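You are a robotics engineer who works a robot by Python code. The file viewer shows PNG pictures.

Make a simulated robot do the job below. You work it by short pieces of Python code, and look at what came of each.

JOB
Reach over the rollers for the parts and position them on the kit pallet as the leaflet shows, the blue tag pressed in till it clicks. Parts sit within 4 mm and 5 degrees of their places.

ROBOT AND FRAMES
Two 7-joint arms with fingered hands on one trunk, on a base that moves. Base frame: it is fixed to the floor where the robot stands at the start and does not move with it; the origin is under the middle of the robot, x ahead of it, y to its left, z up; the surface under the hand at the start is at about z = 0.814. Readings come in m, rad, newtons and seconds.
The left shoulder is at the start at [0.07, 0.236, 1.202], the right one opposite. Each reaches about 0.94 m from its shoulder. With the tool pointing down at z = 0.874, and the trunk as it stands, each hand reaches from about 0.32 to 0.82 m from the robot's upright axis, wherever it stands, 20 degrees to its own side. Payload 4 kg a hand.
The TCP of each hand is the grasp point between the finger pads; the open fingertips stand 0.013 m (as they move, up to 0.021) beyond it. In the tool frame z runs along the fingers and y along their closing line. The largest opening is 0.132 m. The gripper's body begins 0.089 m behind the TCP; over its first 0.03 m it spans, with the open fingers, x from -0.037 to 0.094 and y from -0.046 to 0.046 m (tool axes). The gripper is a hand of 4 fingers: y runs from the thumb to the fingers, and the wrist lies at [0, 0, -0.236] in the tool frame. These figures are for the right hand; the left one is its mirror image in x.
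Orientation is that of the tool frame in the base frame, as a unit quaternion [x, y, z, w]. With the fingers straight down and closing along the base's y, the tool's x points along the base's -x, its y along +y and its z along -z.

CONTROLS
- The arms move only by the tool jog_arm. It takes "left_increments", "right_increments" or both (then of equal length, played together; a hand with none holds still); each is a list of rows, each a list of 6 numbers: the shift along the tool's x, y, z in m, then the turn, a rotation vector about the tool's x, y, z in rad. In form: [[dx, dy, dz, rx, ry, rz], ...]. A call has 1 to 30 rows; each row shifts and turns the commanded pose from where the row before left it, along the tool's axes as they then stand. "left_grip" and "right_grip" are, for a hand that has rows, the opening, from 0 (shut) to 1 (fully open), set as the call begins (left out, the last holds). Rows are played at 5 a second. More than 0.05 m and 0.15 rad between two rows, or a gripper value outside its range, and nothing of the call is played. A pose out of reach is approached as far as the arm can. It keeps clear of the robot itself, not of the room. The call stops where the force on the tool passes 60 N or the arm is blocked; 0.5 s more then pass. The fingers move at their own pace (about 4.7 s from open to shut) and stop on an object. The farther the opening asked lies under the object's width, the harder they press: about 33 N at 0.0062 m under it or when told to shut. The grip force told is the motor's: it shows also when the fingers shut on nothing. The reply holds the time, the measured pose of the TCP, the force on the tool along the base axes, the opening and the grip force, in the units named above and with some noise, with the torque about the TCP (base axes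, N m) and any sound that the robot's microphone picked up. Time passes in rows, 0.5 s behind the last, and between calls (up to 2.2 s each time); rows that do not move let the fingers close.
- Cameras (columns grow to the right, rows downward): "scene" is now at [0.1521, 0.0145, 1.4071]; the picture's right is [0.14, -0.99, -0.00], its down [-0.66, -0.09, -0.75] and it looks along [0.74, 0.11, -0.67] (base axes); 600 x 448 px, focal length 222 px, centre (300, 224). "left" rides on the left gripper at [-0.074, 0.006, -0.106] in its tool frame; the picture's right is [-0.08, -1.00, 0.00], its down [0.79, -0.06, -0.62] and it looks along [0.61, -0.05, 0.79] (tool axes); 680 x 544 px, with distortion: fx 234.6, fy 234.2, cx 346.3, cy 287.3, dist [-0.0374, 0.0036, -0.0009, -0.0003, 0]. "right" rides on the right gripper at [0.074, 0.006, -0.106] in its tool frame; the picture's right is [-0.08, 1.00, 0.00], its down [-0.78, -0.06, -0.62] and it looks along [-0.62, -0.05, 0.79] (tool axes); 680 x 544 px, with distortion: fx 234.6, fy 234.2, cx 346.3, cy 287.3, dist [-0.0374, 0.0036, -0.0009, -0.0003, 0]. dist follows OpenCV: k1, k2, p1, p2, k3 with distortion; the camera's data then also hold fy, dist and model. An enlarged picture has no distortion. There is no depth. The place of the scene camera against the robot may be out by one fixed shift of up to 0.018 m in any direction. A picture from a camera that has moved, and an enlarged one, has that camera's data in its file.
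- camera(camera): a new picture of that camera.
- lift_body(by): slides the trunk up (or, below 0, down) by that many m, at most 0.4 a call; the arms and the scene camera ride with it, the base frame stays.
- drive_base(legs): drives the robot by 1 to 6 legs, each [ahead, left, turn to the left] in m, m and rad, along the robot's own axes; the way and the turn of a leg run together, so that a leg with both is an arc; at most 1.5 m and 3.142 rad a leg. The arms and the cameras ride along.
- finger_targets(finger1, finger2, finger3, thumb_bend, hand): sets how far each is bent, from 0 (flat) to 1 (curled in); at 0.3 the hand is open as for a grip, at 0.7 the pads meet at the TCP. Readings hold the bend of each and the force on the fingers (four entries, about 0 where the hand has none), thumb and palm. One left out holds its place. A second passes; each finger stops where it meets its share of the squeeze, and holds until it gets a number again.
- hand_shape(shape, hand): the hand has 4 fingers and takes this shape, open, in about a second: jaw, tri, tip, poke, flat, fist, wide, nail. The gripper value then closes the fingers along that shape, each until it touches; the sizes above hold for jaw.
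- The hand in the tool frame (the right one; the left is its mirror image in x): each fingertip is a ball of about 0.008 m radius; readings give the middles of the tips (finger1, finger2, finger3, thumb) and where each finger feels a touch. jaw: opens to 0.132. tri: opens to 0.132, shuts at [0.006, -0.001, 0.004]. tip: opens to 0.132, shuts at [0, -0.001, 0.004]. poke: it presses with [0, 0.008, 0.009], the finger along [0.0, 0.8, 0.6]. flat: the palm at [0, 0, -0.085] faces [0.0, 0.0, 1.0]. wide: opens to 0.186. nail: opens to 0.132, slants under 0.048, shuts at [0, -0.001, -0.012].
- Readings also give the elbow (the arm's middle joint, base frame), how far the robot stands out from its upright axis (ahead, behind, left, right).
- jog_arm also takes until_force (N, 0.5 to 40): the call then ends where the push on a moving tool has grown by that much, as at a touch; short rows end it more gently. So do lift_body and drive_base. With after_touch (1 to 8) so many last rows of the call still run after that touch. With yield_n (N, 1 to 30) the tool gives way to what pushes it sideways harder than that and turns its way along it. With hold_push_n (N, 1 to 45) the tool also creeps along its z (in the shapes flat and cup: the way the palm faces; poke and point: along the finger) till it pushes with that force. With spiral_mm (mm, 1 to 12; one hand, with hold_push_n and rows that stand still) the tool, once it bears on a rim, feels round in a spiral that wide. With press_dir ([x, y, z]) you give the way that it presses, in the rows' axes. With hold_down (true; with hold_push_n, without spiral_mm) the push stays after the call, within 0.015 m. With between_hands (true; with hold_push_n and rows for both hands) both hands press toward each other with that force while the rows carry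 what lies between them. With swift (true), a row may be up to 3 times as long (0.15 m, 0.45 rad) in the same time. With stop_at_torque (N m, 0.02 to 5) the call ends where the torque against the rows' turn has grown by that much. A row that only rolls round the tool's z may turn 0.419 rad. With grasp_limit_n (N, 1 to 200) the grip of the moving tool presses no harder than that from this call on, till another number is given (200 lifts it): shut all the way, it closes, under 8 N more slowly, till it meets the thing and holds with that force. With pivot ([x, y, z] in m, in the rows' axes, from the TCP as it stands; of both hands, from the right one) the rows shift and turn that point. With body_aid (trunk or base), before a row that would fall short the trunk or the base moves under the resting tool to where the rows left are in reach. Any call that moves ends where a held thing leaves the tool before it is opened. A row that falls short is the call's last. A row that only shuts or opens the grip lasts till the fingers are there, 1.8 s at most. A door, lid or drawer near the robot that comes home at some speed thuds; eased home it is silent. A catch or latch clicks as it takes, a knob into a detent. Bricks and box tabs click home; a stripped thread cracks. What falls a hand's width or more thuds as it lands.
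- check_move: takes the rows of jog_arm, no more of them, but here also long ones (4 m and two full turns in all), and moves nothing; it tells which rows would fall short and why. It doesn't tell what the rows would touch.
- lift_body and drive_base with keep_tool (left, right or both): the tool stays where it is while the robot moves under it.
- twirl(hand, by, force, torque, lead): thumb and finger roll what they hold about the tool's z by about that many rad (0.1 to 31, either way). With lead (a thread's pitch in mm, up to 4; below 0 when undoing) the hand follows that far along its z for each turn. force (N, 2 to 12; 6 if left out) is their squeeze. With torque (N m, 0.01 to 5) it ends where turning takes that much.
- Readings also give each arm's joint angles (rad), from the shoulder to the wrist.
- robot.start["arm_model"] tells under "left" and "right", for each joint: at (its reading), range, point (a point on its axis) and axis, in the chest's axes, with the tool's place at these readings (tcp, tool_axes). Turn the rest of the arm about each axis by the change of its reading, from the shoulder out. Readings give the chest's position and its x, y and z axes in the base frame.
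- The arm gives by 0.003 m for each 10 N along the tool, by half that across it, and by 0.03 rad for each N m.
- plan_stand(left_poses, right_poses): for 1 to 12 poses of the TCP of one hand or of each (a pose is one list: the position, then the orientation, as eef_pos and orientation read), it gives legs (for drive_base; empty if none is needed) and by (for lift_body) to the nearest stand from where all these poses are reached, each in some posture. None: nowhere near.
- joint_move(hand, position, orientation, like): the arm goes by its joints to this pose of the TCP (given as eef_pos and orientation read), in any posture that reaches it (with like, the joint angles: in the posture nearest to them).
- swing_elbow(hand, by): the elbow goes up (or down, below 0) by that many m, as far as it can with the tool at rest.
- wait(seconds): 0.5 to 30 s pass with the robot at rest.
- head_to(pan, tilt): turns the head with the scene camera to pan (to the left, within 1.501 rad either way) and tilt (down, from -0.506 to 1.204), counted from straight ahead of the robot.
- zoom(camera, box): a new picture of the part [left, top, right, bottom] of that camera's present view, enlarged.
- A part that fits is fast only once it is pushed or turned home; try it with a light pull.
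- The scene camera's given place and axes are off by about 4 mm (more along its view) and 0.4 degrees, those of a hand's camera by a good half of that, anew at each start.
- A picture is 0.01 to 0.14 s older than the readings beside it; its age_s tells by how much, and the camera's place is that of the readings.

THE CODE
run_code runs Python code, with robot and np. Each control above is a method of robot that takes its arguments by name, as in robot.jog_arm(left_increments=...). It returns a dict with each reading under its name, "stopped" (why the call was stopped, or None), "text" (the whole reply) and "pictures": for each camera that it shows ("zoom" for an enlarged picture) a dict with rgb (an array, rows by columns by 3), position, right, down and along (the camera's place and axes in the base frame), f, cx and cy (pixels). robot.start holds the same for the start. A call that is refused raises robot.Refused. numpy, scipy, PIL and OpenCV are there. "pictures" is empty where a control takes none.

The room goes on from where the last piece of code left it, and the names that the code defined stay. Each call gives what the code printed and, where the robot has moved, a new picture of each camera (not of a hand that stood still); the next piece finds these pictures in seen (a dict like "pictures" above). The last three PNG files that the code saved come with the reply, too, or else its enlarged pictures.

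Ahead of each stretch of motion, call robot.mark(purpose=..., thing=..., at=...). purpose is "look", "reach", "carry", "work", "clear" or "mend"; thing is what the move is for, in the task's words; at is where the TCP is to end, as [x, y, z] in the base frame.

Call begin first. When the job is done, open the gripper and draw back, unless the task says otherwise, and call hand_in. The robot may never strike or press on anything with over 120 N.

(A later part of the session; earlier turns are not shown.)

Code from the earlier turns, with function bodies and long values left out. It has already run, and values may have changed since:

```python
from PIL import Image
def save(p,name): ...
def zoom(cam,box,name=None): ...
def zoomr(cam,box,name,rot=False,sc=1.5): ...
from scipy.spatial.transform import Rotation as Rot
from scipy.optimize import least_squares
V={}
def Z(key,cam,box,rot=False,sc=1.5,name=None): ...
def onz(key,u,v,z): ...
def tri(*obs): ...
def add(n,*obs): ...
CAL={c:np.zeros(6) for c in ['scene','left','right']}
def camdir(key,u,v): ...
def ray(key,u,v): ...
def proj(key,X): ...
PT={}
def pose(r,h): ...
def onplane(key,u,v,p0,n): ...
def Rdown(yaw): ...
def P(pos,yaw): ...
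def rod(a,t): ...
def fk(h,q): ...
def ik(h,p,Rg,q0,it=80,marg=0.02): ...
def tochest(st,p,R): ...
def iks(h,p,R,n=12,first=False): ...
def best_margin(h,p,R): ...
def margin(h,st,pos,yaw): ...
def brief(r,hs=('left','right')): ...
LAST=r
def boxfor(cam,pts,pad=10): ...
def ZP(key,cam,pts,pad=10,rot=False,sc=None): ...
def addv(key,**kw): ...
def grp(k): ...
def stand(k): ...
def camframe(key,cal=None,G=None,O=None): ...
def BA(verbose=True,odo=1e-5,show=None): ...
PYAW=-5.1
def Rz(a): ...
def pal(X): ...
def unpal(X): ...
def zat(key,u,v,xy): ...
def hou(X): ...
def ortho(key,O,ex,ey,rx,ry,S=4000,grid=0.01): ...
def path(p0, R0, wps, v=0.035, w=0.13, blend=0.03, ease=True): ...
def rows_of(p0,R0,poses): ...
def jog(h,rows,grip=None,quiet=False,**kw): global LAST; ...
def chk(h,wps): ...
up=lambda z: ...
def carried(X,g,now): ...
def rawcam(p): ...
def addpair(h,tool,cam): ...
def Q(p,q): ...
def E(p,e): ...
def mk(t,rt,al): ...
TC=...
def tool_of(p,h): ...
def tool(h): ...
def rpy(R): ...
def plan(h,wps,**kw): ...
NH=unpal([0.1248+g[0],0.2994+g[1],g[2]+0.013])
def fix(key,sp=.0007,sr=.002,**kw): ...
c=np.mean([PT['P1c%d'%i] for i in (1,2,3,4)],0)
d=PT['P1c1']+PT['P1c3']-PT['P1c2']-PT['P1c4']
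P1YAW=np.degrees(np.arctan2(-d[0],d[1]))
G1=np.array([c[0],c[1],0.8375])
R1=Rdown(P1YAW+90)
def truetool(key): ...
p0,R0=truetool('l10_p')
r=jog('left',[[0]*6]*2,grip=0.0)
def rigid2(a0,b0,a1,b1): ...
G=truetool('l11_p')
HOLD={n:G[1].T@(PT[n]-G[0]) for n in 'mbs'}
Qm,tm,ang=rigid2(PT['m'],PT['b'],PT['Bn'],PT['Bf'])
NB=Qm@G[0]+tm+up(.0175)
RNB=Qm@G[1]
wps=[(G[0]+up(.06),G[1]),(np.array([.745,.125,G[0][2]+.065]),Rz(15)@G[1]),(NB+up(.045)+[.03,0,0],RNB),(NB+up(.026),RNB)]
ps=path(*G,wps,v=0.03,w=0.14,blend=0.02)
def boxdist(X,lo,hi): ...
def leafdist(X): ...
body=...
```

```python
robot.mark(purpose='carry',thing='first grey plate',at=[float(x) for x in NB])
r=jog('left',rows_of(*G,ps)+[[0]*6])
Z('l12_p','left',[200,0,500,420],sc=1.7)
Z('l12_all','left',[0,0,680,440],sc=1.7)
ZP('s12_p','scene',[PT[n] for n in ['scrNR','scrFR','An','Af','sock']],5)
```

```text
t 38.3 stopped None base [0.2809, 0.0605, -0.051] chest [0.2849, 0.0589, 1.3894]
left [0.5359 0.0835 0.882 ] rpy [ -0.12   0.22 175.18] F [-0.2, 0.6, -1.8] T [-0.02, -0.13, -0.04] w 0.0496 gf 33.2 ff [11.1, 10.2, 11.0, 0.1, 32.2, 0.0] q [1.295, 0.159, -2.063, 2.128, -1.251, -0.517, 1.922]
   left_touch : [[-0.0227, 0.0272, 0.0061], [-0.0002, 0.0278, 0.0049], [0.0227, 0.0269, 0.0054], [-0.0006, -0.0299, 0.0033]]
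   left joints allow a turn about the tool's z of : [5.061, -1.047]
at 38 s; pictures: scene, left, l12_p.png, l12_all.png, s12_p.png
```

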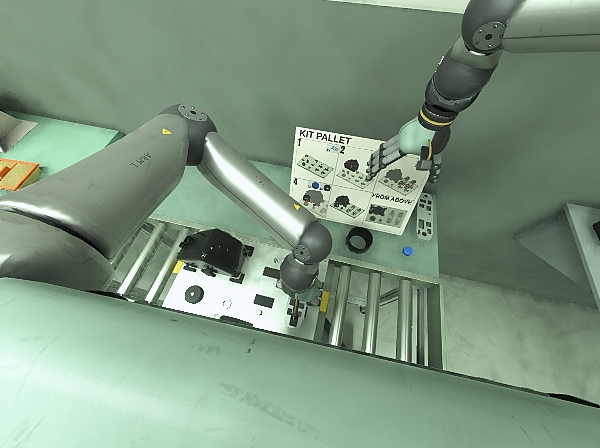

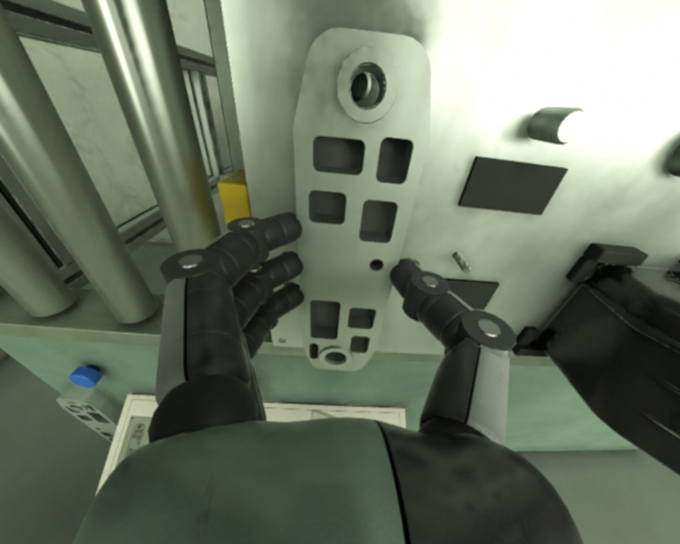

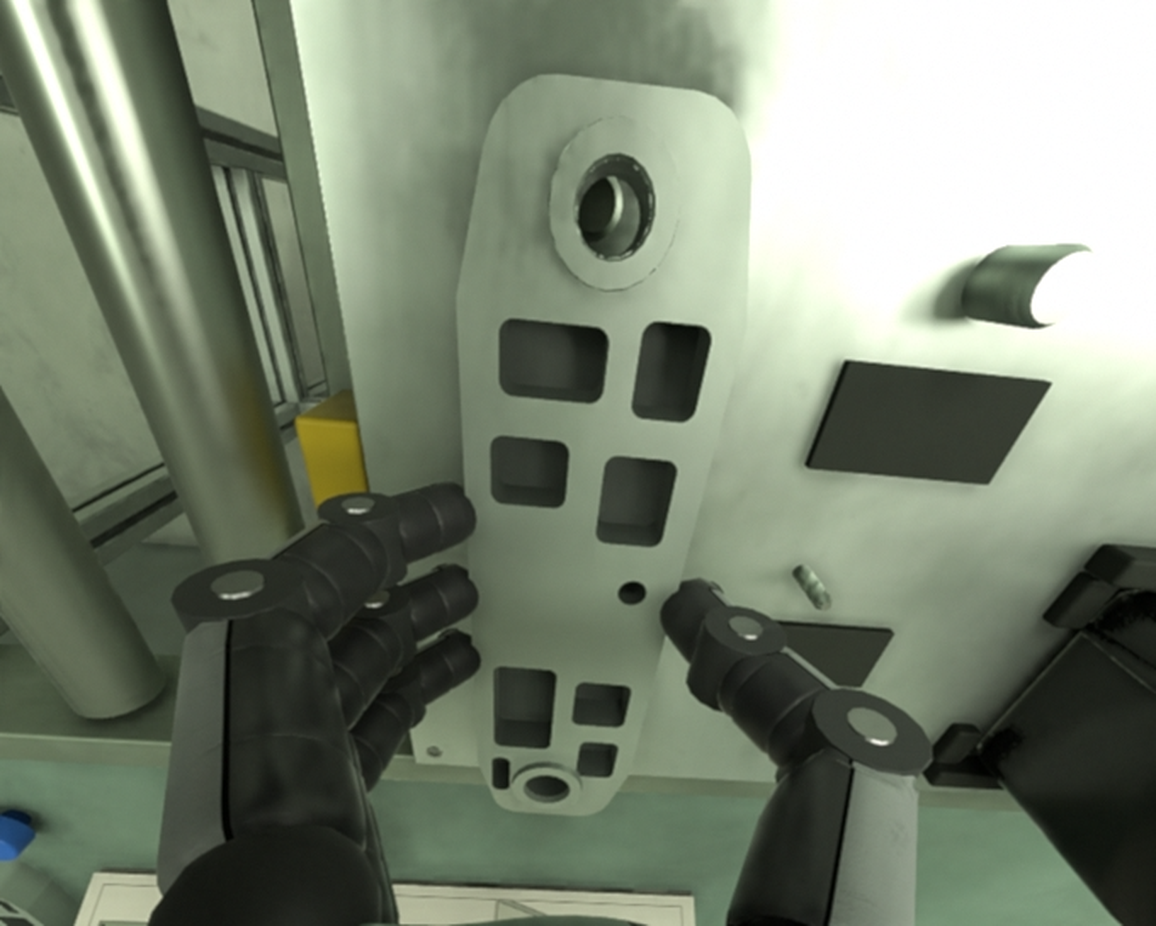

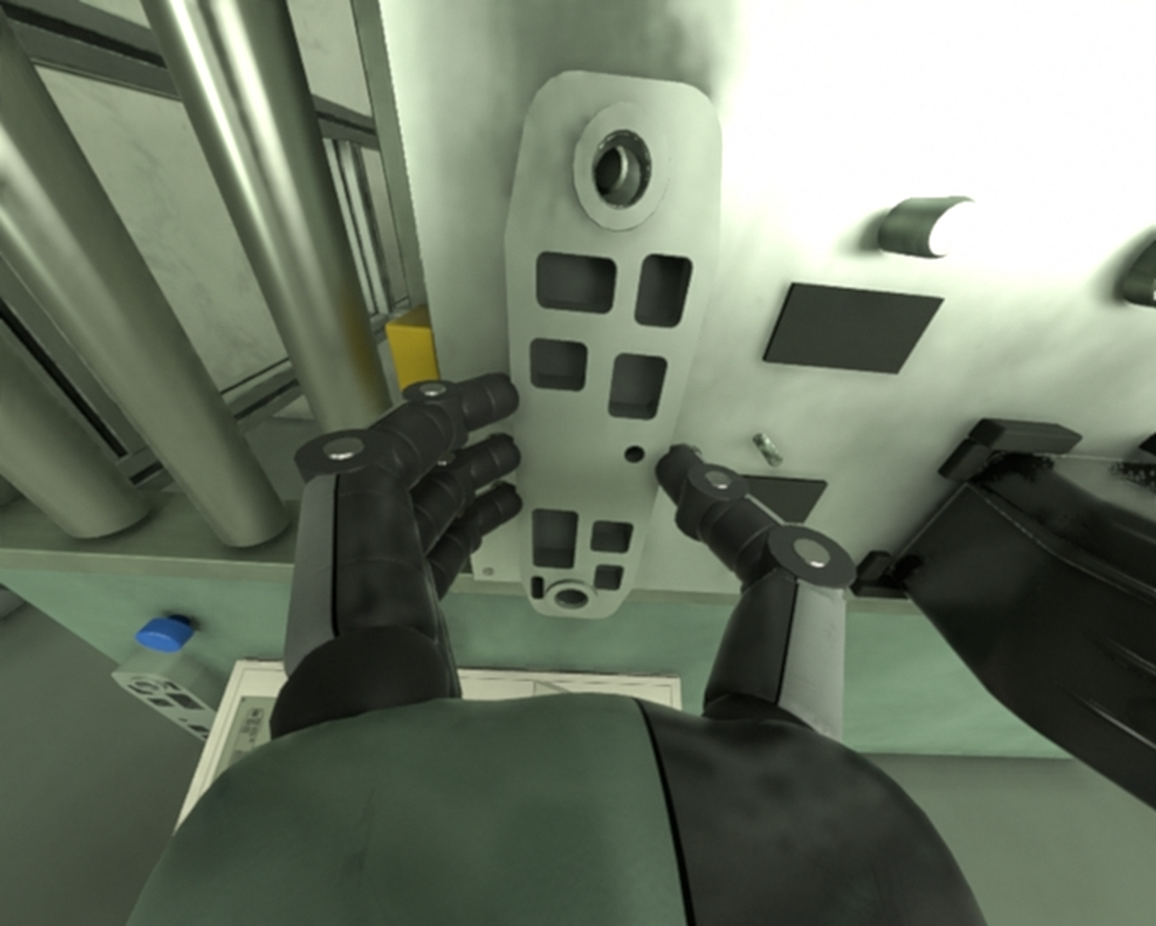

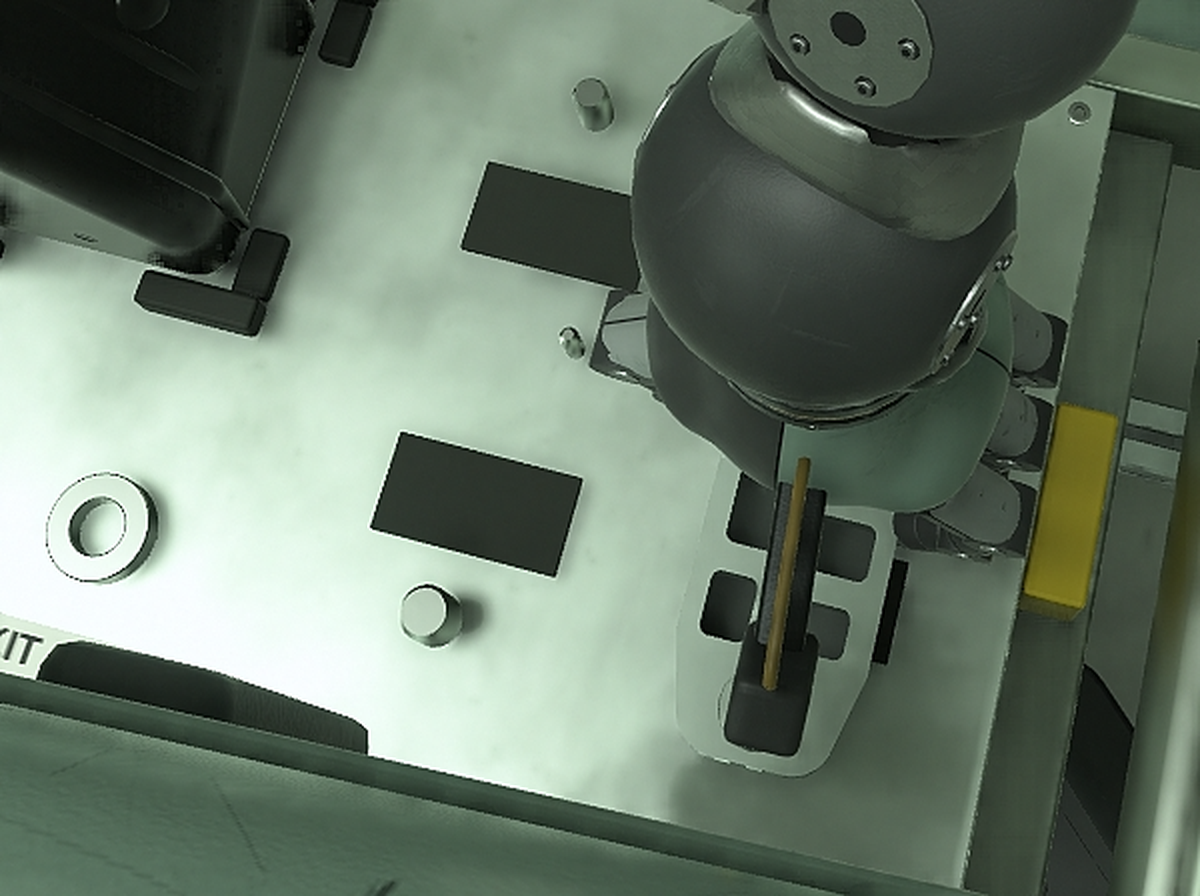

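```python
print(LAST['text'][:700])
fix('l12_p',p1d=(846,361),p1c=(1051,381),p1b=(809,466),p1a=(990,484),p3c=(893,630),As=(823,603),scrFR=(434,751),lfBR=(94,873),lfBL=(694,896))
T=truetool('l12_p'); print(T[0],rpy(T[1]))
PM0=np.mean([PT['P1c%d'%i] for i in (1,2,3,4)],0)
def pm(X): return (np.array(X)-PM0)@Rz(P1YAW)
PM={'m':pm(PT['P1mid']),'b':pm(PT['P1big']),'s':pm(PT['P1s'])}
for i in (1,2,3,4): PM['c%d'%i]=pm(PT['P1c%d'%i])
# pocket centres from the top-down view
def quadc(key,z,*uv): return np.mean([onz(key,u,v,z) for u,v in uv],0)
print(PM)
def pnp(key,model,R0,t0,prior=None,**kw):
    names=list(kw); D=np.array([camdir(key,*kw[n]) for n in names]); X=np.array([model[n] for n in names]); o,R=camframe(key)
    def res(x):
        W=X@(Rot.from_rotvec(x[3:]).as_matrix()@R0).T+t0+x[:3]
        e=(W-o)@R; L=np.linalg.norm(e,axis=1,keepdims=True)
        return np.r_[((e/L-D)/.002).ravel(),x/np.array(prior or [.02]*3+[.05]*3)]
    s=least_squares(res,np.zeros(6),x_scale=.001); Rn=Rot.from_rotvec(s.x[3:]).as_matrix()@R0; t=t0+s.x[:3]
    print('pnp',t,np.round(Rot.from_matrix(Rn).as_euler('xyz',degrees=True),2),{n:np.round(proj(key,Rn@model[n]+t)-kw[n],1) for n in names})
    return Rn,t
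Rn,t=pnp('l12_p',PM,Rz(85),np.array([.536,.082,.88]),m=(615,207),s=(632,592),b=(546,785),c3=(457,299),c1=(745,328))
for n,k in zip('msb',['Bn','Bs','Bf']): print(n,Rn@PM[n]+t,PT[k],T[1].T@(Rn@PM[n]+t-T[0]))
Z('l12_hole','left',[320,45,420,125],sc=1.5)
Z('l12_f','left',[260,195,440,335],sc=1.5)
print(proj('l12_hole',PT['Bn']))
```

```text
time: 38.3
left_eef_pos: [0.5359, 0.0835, 0.882]
left_orientation: [0.999, -0.042, 0.002, -0.001]
left_ft_force: [-0.2, 0.6, -1.8]
left_wrist_torque: [-0.02, -0.13, -0.04]
left_gripper_width: 0.0496
left_gripper_force: 33.2
left_shape: jaw
left_bend: [0.55, 0.55, 0.55, 0.54]
left_finger forces: [11.1, 10.2, 11.0, 0.1, 32.2, 0.0]
left_fingertips: [[-0.0228, 0.0319, 0.005], [0.0004, 0.0317, 0.0046], [0.0233, 0.0312, 0.0049], [0.0002, -0.0352, 0.0027]]
left_touch: [[-0.0227, 0.0272, 0.0061], [-0.0002, 0.0278, 0.0049], [0.0227, 0.0269, 0.0054], [-0.0006, -0.0299, 0.0033]]
left_joint angles: [1.295, 0.159, -2.063, 2.128, -1.251, -0.517, 1.922]
left_elbow: [0.6953, 0.3043, 1.2808]
right_eef_pos: [
fix l12_p [ 0.6  2.   1.5  0.3 -0.5  4.5] {'p1d': array([ 2. , -0.8]), 'p1c': array([-0.4, -0.3]), 'p1b': array([-1.6,  1.1]), 'p1a': array([-2.5, -1.5]), 'p3c': array([1.3, 0.8]), 'As': array([1.7, 1.3]), 'scrFR': array([1. , 0.9]), 'lfBR': array([ 0.4, -0.6]), 'lfBL': array([-1.1, -0.4])}
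[0.5392 0.0852 0.883 ] [ -0.17   0.15 175.05]
{'m': array([0.    , 0.0854, 0.0026]), 'b': array([-0.0019, -0.0797,  0.0027]), 's': array([0.016 , 0.0083, 0.    ]), 'c1': array([ 0.028 ,  0.0699, -0.    ]), 'c2': array([ 0.028 , -0.0702, -0.0001]), 'c3': array([-0.028 ,  0.07  ,  0.0001]), 'c4': array([-0.028 , -0.0697,  0.    ])}
pnp [0.5402 0.0853 0.8781] [ 0.46 -1.91 84.89] {'m': array([-0.4, -0.1]), 's': array([-0.3, -1.3]), 'b': array([0.5, 0.6]), 'c3': array([-0.5, -0.6]), 'c1': array([0.6, 1.8])}
m [0.4552 0.0928 0.8814] [0.4532 0.0901 0.8559] [-0.0844 -0.0004  0.0014]
s [0.5333 0.102  0.8787] [0.5311 0.0992 0.8554] [-0.0073 -0.0163  0.0043]
b [0.6194 0.0763 0.8801] [0.6172 0.0737 0.8562] [0.0807 0.0019 0.0031]
[385.4504 406.3436]
at 38 s; pictures: l12_hole.png, l12_f.png
```

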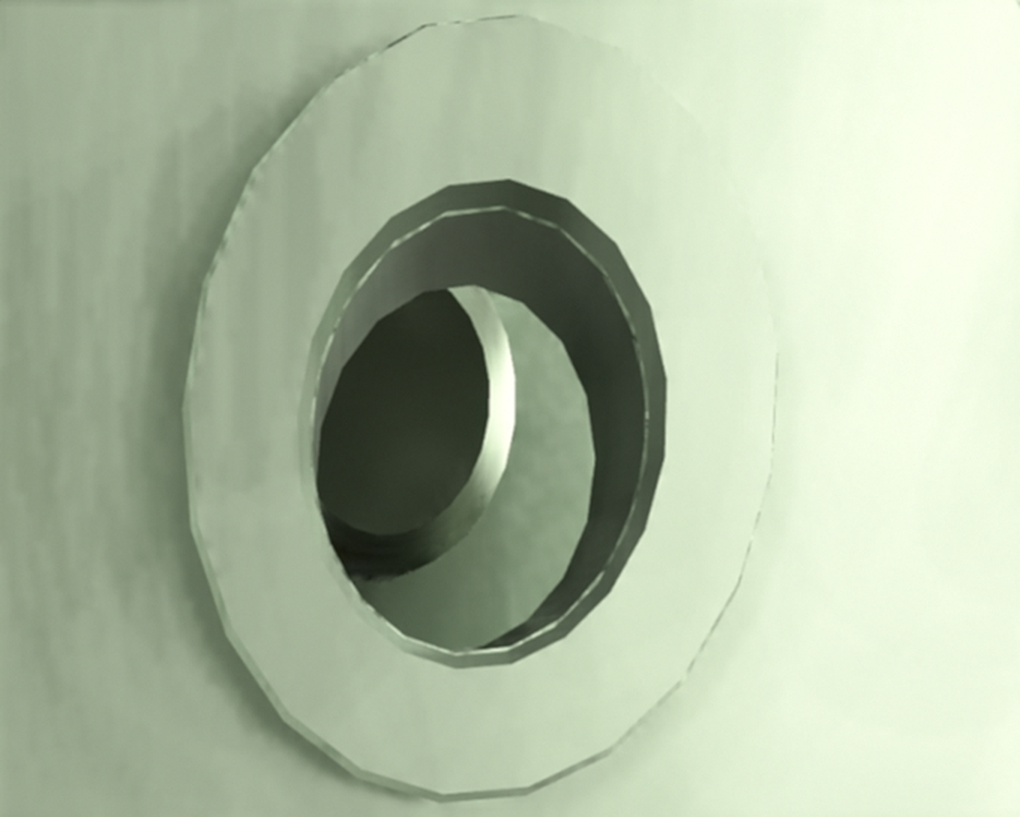

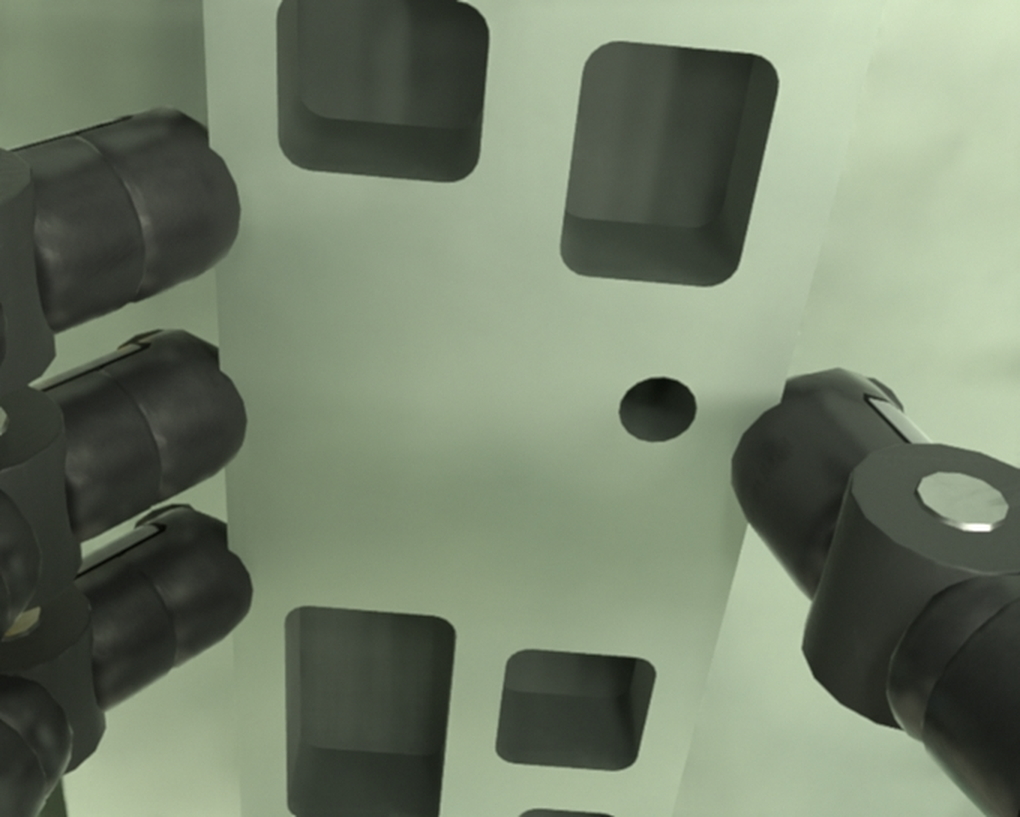

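```python
a=onz('l12_hole',456,470,.857); b=onz('l12_hole',392,398,.856); print(a,b,b-a)
print('hole dia',np.linalg.norm(onz('l12_hole',316,470,.857)-onz('l12_hole',596,470,.857)))
sh=np.array([-.0022,-.0029,0])
p0,R0=T
rows=rows_of(p0,R0,[(p0+sh*.6,R0),(p0+sh,R0)]+[(p0+sh+up(-.003*k),R0) for k in range(1,10)])
r=jog('left',rows,until_force=7)
Z('l13_p','left',[200,0,500,420],sc=1.7)
Z('l13_hole','left',[320,45,420,125],sc=1.)
```

```text
[0.4555 0.0934 0.857 ] [0.4529 0.0904 0.856 ] [-0.0026 -0.003  -0.001 ]
hole dia 0.013000126690093268
t 40.9 stopped stopped in row 10 (left hand): the force on the tool changed by as much as was asked; the commanded pose now lies on the row's line, as far along as the tool got base [0.2809, 0.0605, -0.051] chest [0.285, 0.0589, 1.3893]
left [0.5339 0.0813 0.8645] rpy [ -0.01   0.23 175.07] F [-0.5, -0.8, -2.4] T [-0.08, -0.08, -0.06] w 0.0497 gf 32.9 ff [12.0, 11.2, 11.4, 0.1, 34.1, 0.0] q [1.255, 0.152, -2.084, 2.077, -1.22, -0.548, 1.876]
   left_touch : [[-0.0236, 0.0269, 0.0058], [-0.0001, 0.0263, 0.0049], [0.0238, 0.0267, 0.0053], [0.0006, -0.0289, 0.0027]]
   left joints allow a turn about the tool's z of : [5.061, -1.222]
   stopped in row 10 (left hand) : the force on the tool changed by as much as was asked; the commanded pose now lies on the row's line, as far along as the tool got
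at 41 s; pictures: scene, left, l13_p.png, l13_hole.png
```

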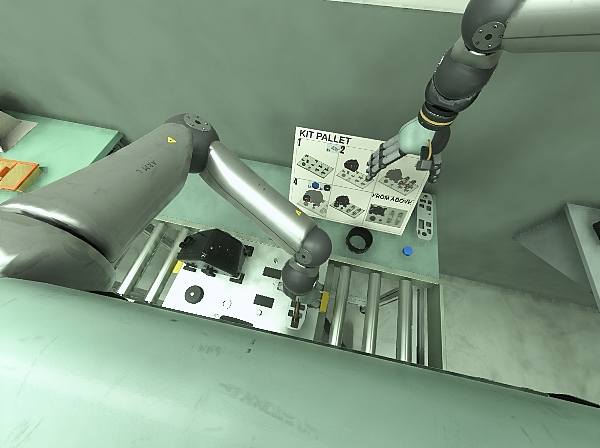

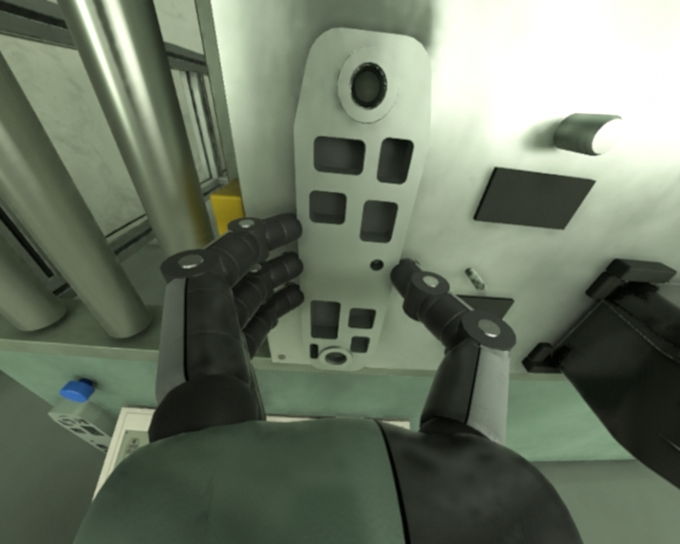

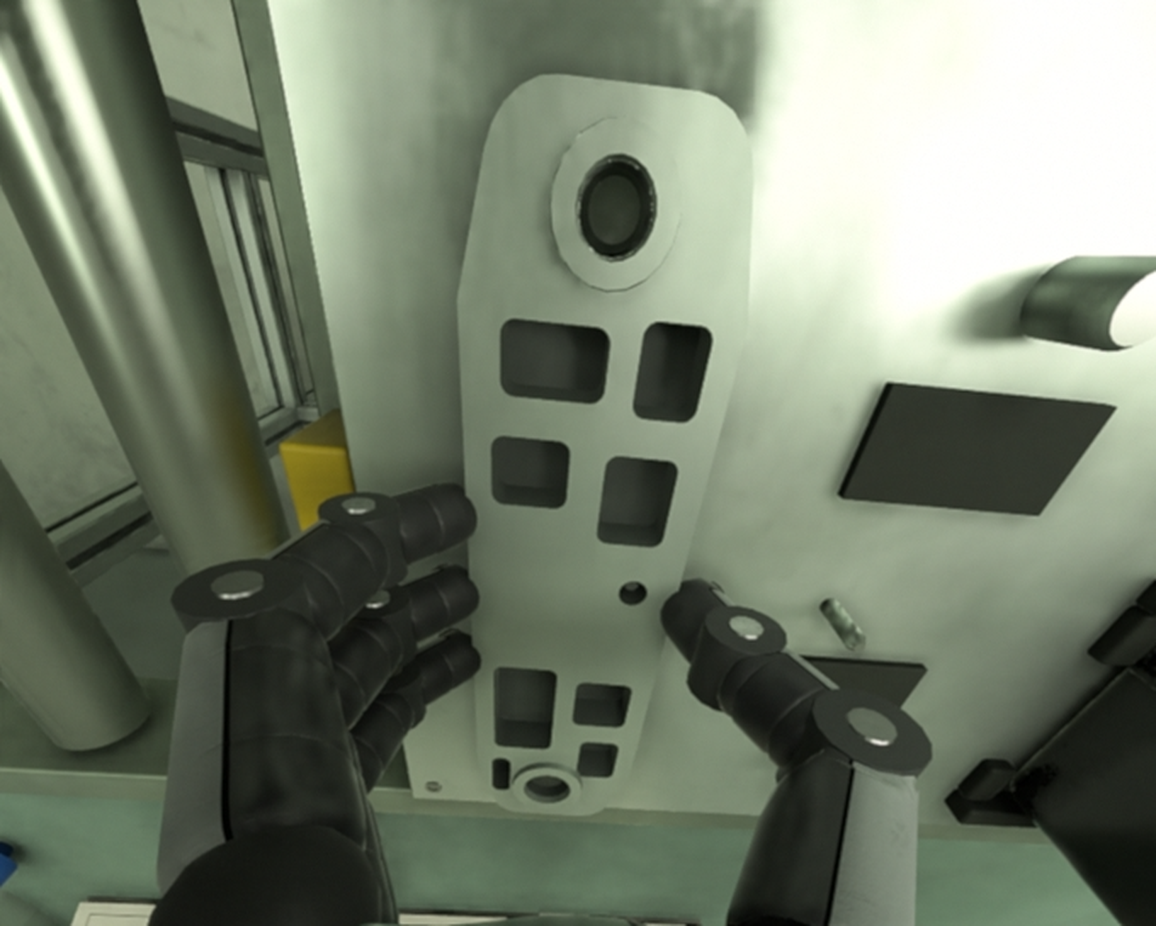

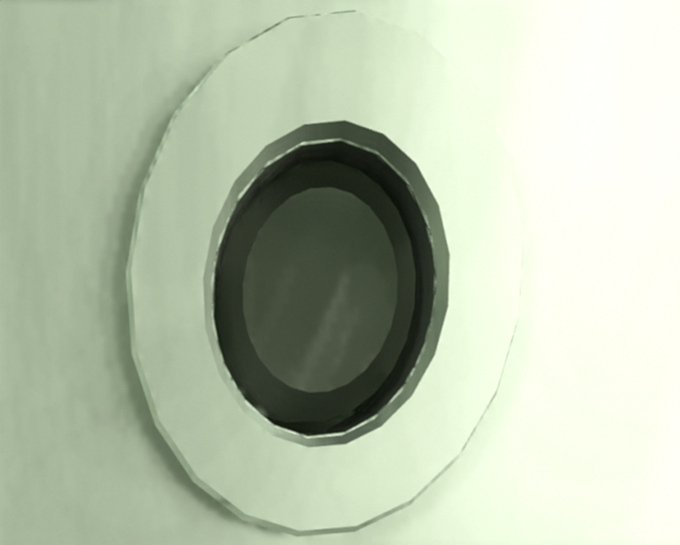

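```python
ZP('r14_top','right',[PT['lfd%d'%i] for i in (1,2,3,4)],6,rot=True)
src=np.float32([proj('r14_top',PT[n]) for n in ['lfd2','lfd1','lfd4','lfd3']]); print(src)
ZP('r14_ring','right',[(.745+dx,-.089+dy,z) for dx in(-.05,.05) for dy in(-.05,.05) for z in(.82,.866)],2,rot=True)
ZP('s14_ring','scene',[(.745+dx,-.089+dy,z) for dx in(-.05,.05) for dy in(-.05,.05) for z in(.82,.866)],2)
ea=(PT['lfd1']-PT['lfd2']+PT['lfd3']-PT['lfd4'])/2/.248; eb=(PT['lfd4']-PT['lfd2']+PT['lfd3']-PT['lfd1'])/2/.448
LO=np.mean([PT['lfd%d'%i] for i in (1,2,3,4)],0)-ea*.124-eb*.224
ZP('r14_lr','right',[LO+ea*a+eb*b for a in(-.02,.11) for b in(.3,.46)],2,rot=True)
Image.fromarray(ortho('r14_lr',LO,eb,ea,(.46,.24),(.12,-.02),S=5000,grid=0)).save('o1.png')
Image.fromarray(ortho('r14_ring',[0,0,.858],[0,1,0],[1,0,0],(-.03,-.15),(.805,.685),S=7500)).save('o2.png')
V['s14_ring']['im'].save('o3.png')
```

```text
[[1029.8177  637.2435]
 [1077.7377  219.28  ]
 [  93.5587  679.7202]
 [  75.4126  255.6591]]
at 41 s; pictures: o1.png, o2.png, o3.png
```

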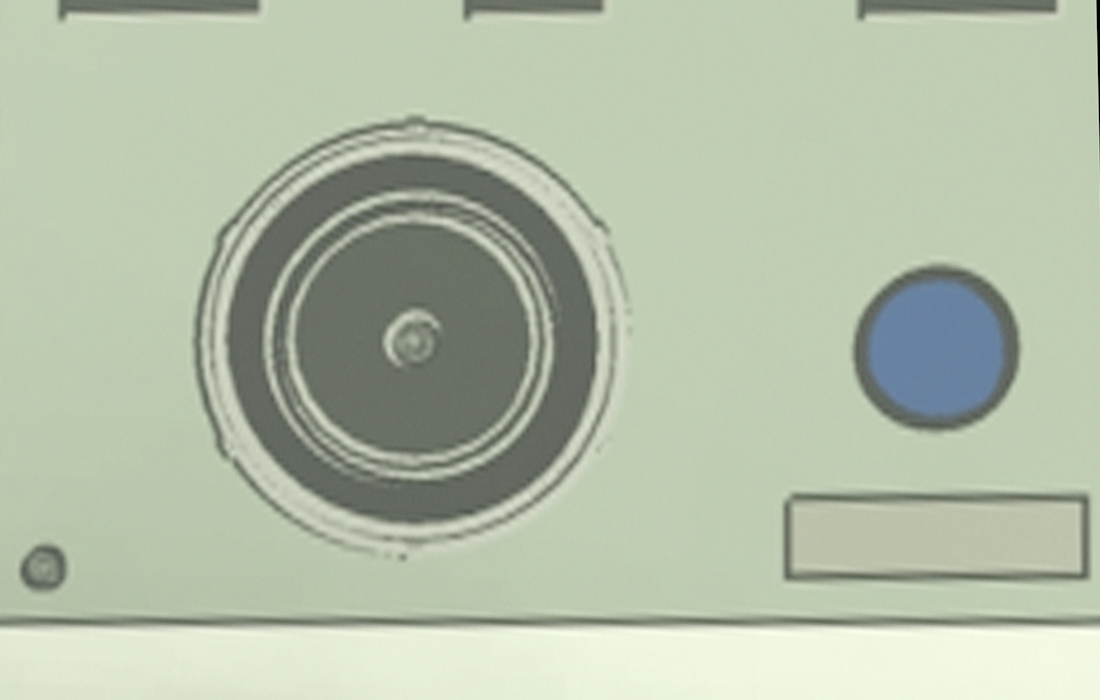

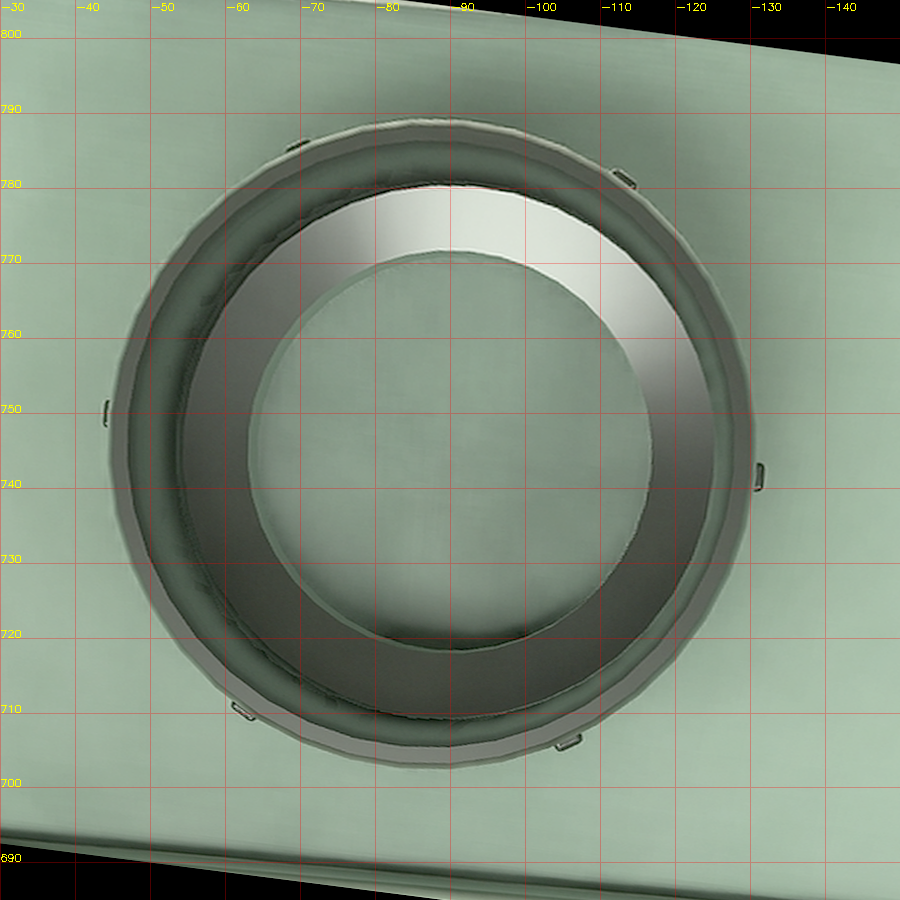

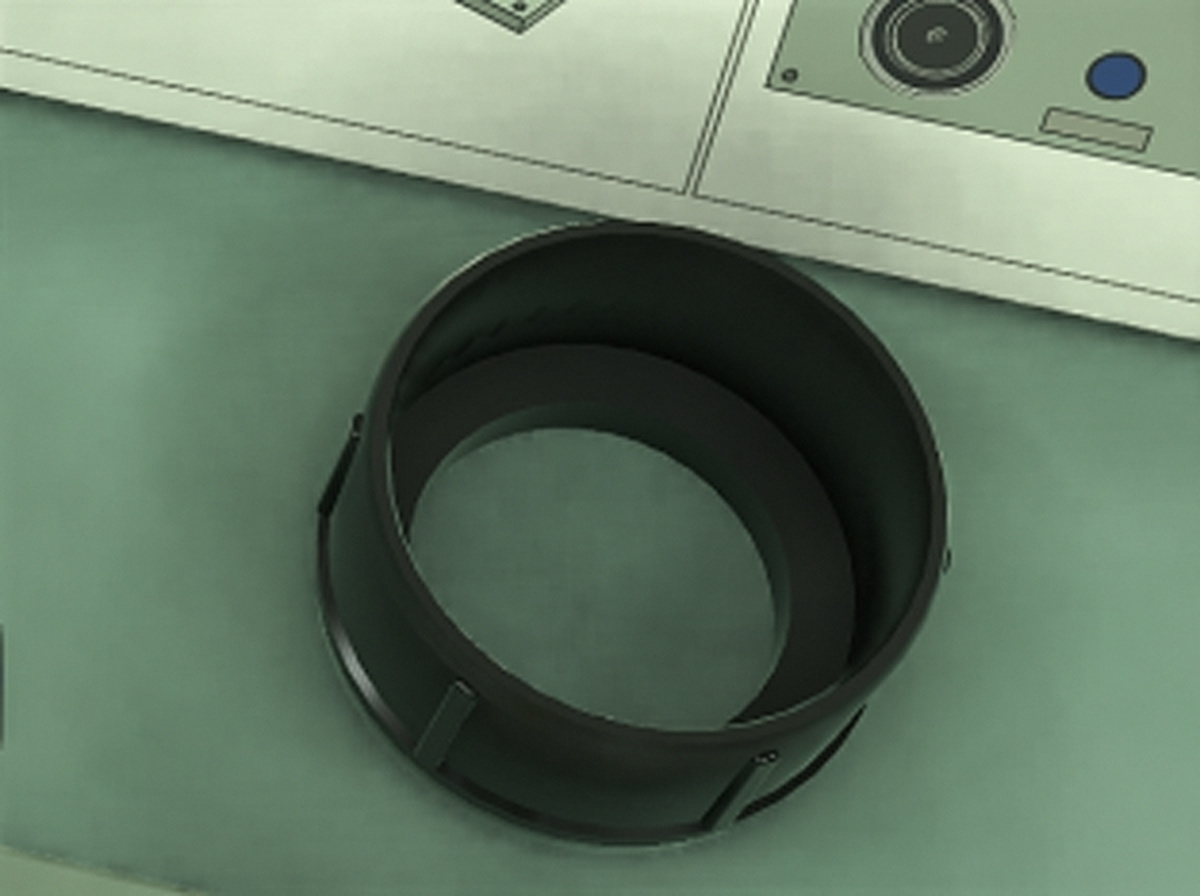

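```python
for key,uvs in [('l10_p',[(165,623,-.034),(281,531,-.033),(912,774,-.012),(798,661,-.011)]),('l12_p',[(237,585,-.034),(357,505,-.033),(871,726,-.012),(745,628,-.011)])]:
    p,R=truetool(key)
    print(key,[np.round((onplane(key,u,v,p+R[:,0]*x,R[:,0])-p)@R,4) for u,v,x in uvs])
p,R=truetool('l12_p'); print((onz('s12_p',1035,520,.929)-p)@R,(onz('s12_p',596,335,.929)-p)@R)
Q2,t2,ang=rigid2(PM['m'],PM['b'],PT['P2mid'],PT['P2big']); P2YAW=ang+90; print(t2,P2YAW,pal(t2),pal(PT['lfBR']),pal(PT['lfBL']))
Z('r14_all','right',[190,140,640,400],rot=True,sc=1.7)
ZP('s14_lf','scene',[PT['lfBR'],PT['lfBL'],PT['P2mid'],(.97,.17,1.08),(.94,-.26,1.08)],8)
```

```text
l10_p [array([-0.034 ,  0.0592, -0.0486]), array([-0.033 ,  0.0585, -0.0143]), array([-0.012 , -0.06  , -0.0481]), array([-0.011 , -0.0517, -0.0143])]
l12_p [array([-0.034 ,  0.0534, -0.0455]), array([-0.033 ,  0.0471, -0.0116]), array([-0.012 , -0.0564, -0.0456]), array([-0.011 , -0.0411, -0.0149])]
[-0.0235  0.0634 -0.0463] [-0.004  -0.0659 -0.0458]
[ 0.8817 -0.3246  0.    ] -6.873550127983435 [ 0.503  -0.3211  0.    ] [ 0.4096 -0.2468  0.8251] [0.4094 0.1727 0.8251]
at 41 s; pictures: r14_all.png, s14_lf.png
```

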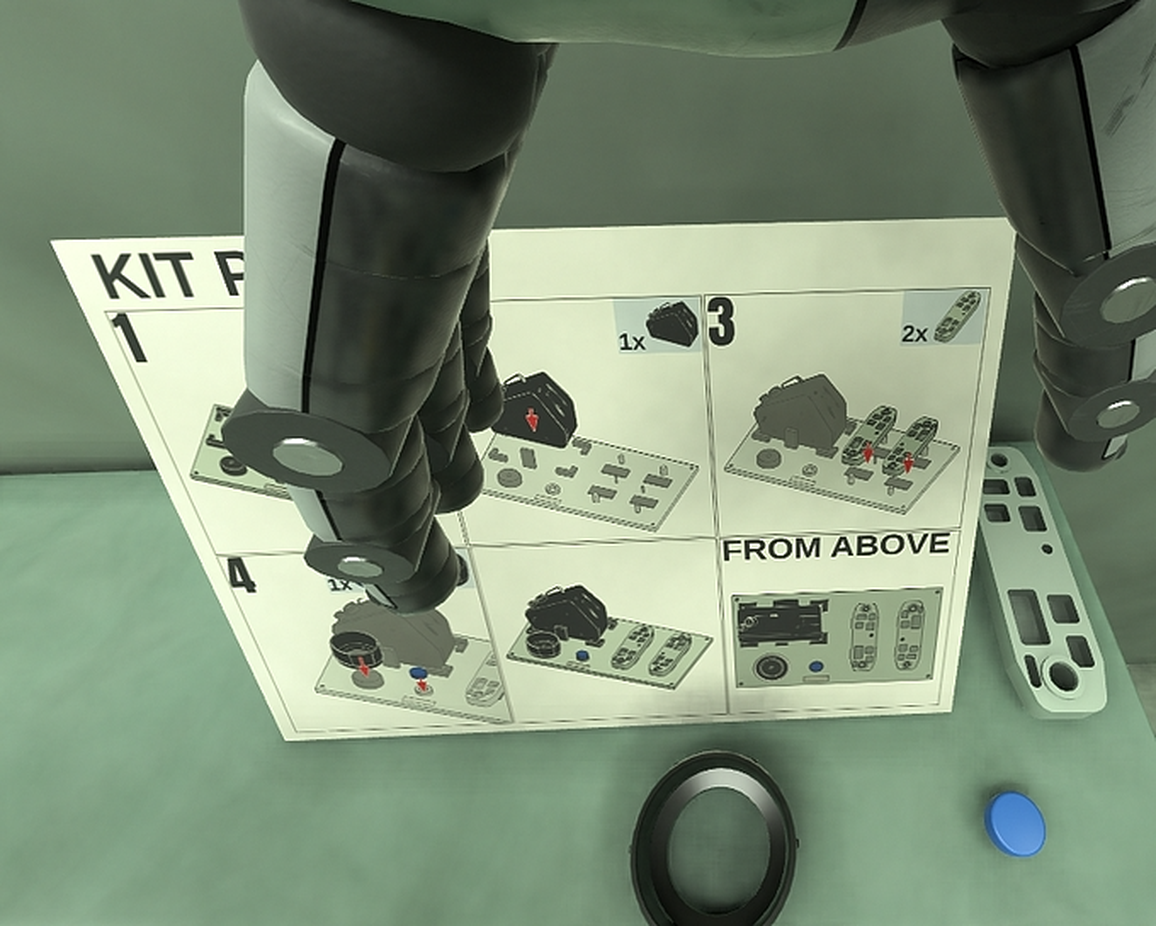

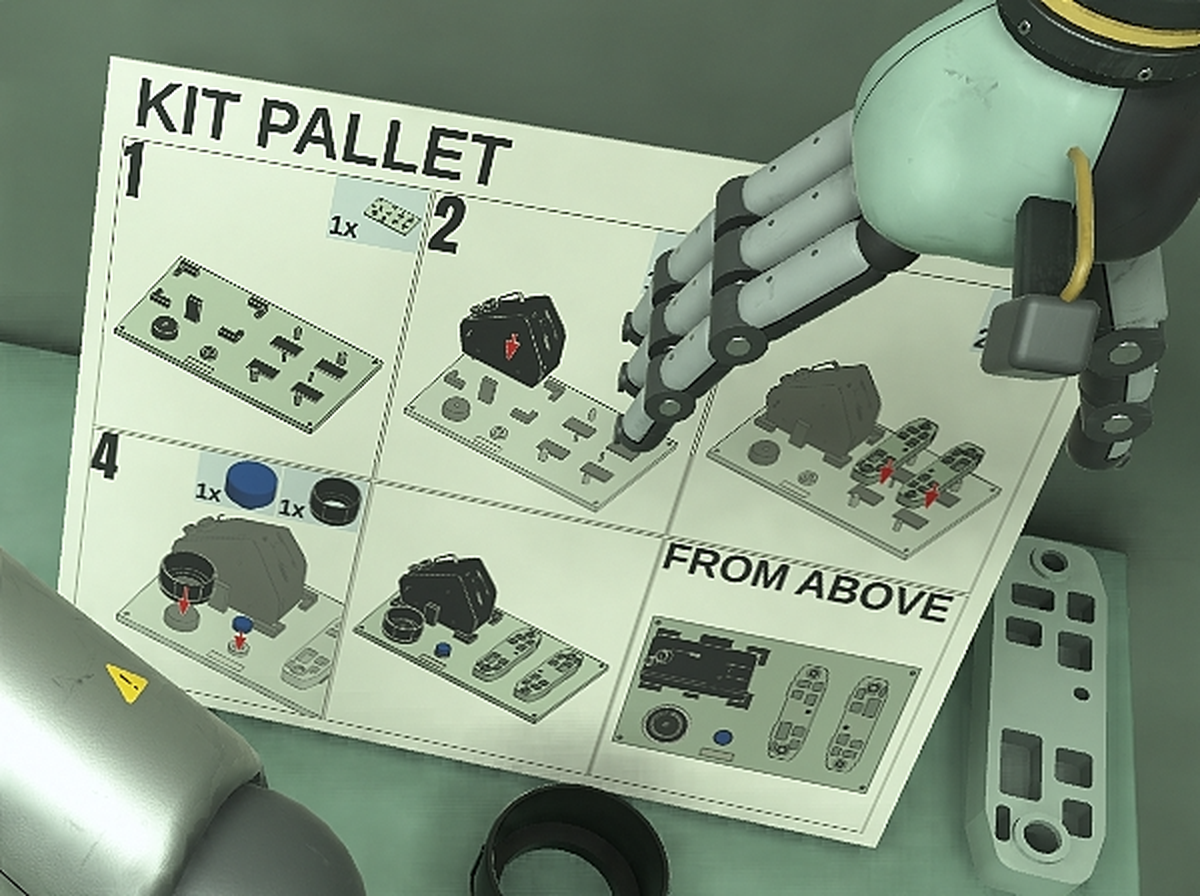

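```python
p0,R0=tool('left')
robot.mark(purpose='clear',thing='first grey plate',at=[float(x) for x in p0+up(.05)+[.015,-.01,0]])
r=jog('left',[[0,0,.0012,0,0,0]]+[[0]*6]*3,grip=0.58)
assert r['left_gripper_width']>0.066
r=jog('left',plan('left',[(p0+up(.03),R0),(p0+up(.05)+[.015,-.01,0],R0)],v=0.02,blend=0.012),grip=0.82)
Z('l15_p','left',[200,0,560,420],sc=1.7)
RING=np.array([.7458,-.0876,.852]); NR=np.r_[PT['post'][:2],.852+.014]
G2=np.array([.8817,-.3246,.8355]); R2=Rdown(P2YAW)
chk('left',[(RING+up(.06),Rdown(189.4)),(RING,Rdown(189.4)),(RING+up(.07),Rdown(189.4)),([.5,.2,.925],Rdown(170)),(NR+up(.05),Rdown(159.4)),(NR,Rdown(159.4))])
chk('right',[([.83,-.335,1.08],R2),(G2+[0,-.01,.05],R2),(G2,R2),([.70,-.32,.91],R2),([.55,.188,.91],Rdown(PYAW)),([.55,.188,.853],Rdown(PYAW))])
```

```text
t 42.1 stopped None base [0.2809, 0.0605, -0.051] chest [0.2848, 0.0589, 1.3894]
left [0.5346 0.0804 0.8617] rpy [ -0.11  -0.   175.19] F [-1.0, -0.3, 0.8] T [0.01, -0.02, 0.0] w 0.0732 gf 0.1 ff [0.1, 0.0, 0.0, 0.0, 0.1, 0.0] q [1.251, 0.15, -2.084, 2.07, -1.218, -0.545, 1.871]
   left_mean force : [0.14, 0.46, 1.14]
   right_mean force : [-0.05, -0.29, 0.0]
   left joints allow a turn about the tool's z of : [5.061, -1.222]
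t 43.4 stopped None base [0.2809, 0.0605, -0.051] chest [0.285, 0.0589, 1.3899]
left [0.5517 0.0706 0.9152] rpy [  0.34   0.13 175.3 ] F [1.0, -0.3, -0.3] T [-0.02, -0.01, 0.01] w 0.1072 gf 0.0 ff [0.0, 0.0, 0.0, 0.0, 0.0, 0.0] q [1.41, 0.12, -2.04, 2.159, -1.237, -0.408, 1.974]
   left joints allow a turn about the tool's z of : [5.061, -1.047]
left hand would fall short: row 1, 2, 3, 5 (row 1: the arm would meet the other arm; short by 0.039 m and 0.035 rad; another posture of the arm reaches the last pose; with body_aid the robot looks for a place from which the rows are in reach)
left fingertips at the last pose, as now bent (base frame): [[0.444, 0.359, 0.861], [0.465, 0.35, 0.861], [0.487, 0.342, 0.861], [0.51, 0.468, 0.862]]
right hand would fall short: row 5, 6 (row 5: the arm would meet the other arm; short by 0.231 m and 0.017 rad; the last pose is in reach with the trunk moved by -0.15 m; with body_aid the robot looks for a place from which the rows are in reach)
right fingertips at the last pose, as now bent (base frame): [[0.532, 0.263, 0.848], [0.555, 0.261, 0.848], [0.578, 0.259, 0.848], [0.542, 0.112, 0.849]]
at 43 s; pictures: scene, left, l15_p.png
```

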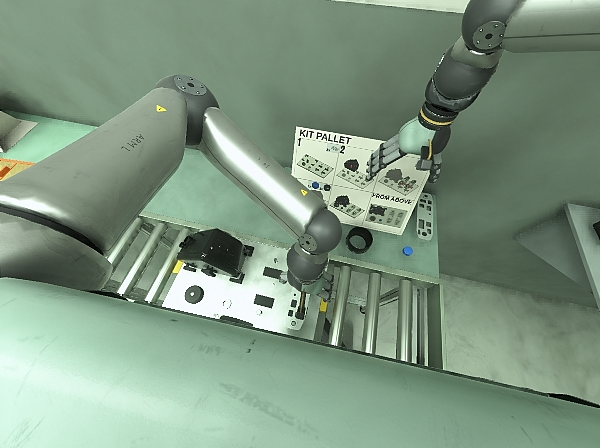

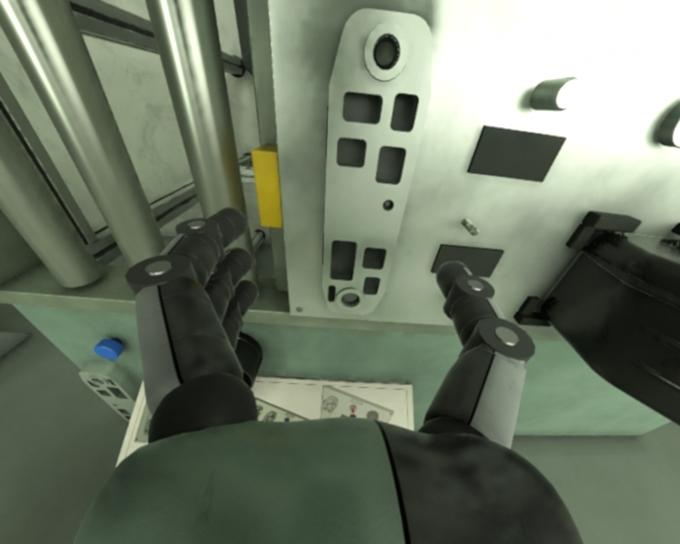

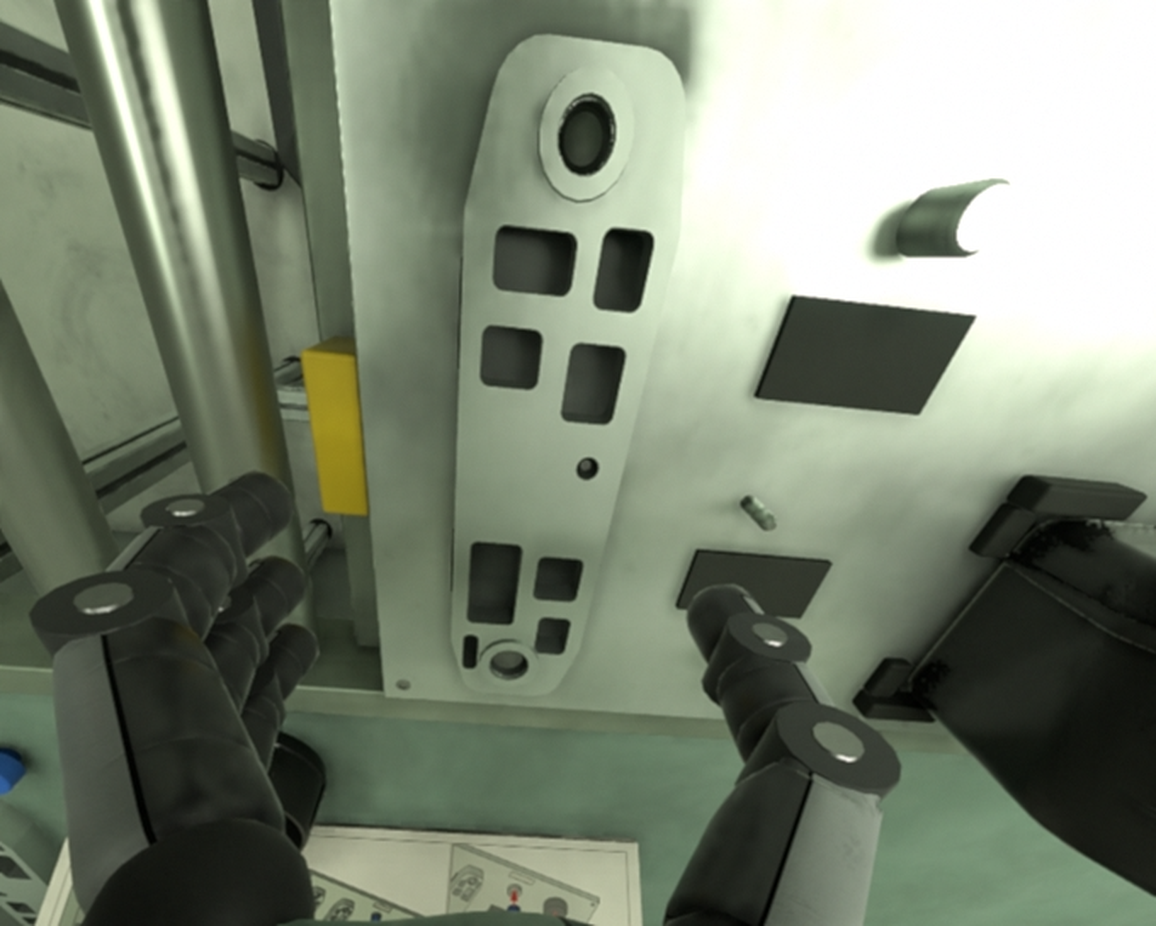

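```python
fix('l15_p',p1d=(794,296),p1c=(975,316),p1b=(758,397),p1a=(920,414),p3c=(831,561),p3d=(697,550),As=(769,523),scrFR=(403,685),lfBL=(639,843))
Rn,t=pnp('l15_p',PM,Rz(85),np.array([.536,.082,.858]),prior=[.02]*3+[.01]*3,m=(587,134),s=(587.5,468),b=(509,659),c3=(464,214),c1=(680,233))
robot.mark(purpose='reach',thing='second grey plate',at=[float(x) for x in G2])
rows=plan('right',[([.825,-.335,1.08],R2),(G2+[-.001,-.011,.10],R2),(G2+[0,-.006,.04],R2)],v=0.033,blend=0.03); print(len(rows))
r=jog('right',rows,grip=0.56)
Z('r16_p','right',[170,0,520,420],rot=True,sc=1.7)
ZP('s16_p','scene',[PT['P2mid'],PT['P2big'],PT['lfBR'],G2+up(.15),PT['tag']],8)
```

```text
fix l15_p [ 0.8  2.6  2.5 -0.9 -2.5  3.2] {'p1d': array([ 0.2, -0.9]), 'p1c': array([-0.4, -1.4]), 'p1b': array([-2. ,  1.1]), 'p1a': array([-1.8, -0.7]), 'p3c': array([1.4, 0.4]), 'p3d': array([1.2, 0.9]), 'As': array([1.4, 2.4]), 'scrFR': array([1.6, 0.1]), 'lfBL': array([-1.5, -0.7])}
pnp [0.5379 0.0831 0.8578] [ 1.17 -0.2  84.96] {'m': array([-0.9,  2.1]), 's': array([-0.3, -1.5]), 'b': array([0.7, 1.2]), 'c3': array([ 0.5, -3.2]), 'c1': array([-0.6,  2.2])}
15
t 47.6 stopped None base [0.2809, 0.0605, -0.051] chest [0.2848, 0.0578, 1.3915]
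right [ 0.8793 -0.3324  0.8759] rpy [ 0.    0.   -6.65] F [-0.1, 0.2, 0.6] T [-0.02, -0.02, 0.03] w 0.0733 gf 0.0 ff [0.0, 0.0, 0.1, 0.0, 0.0, 0.0] q [1.459, 0.574, -2.159, 1.007, -0.955, 0.241, 0.607]
   right joints allow a turn about the tool's z of : [2.793, -3.84]
at 48 s; pictures: scene, right, r16_p.png, s16_p.png
```

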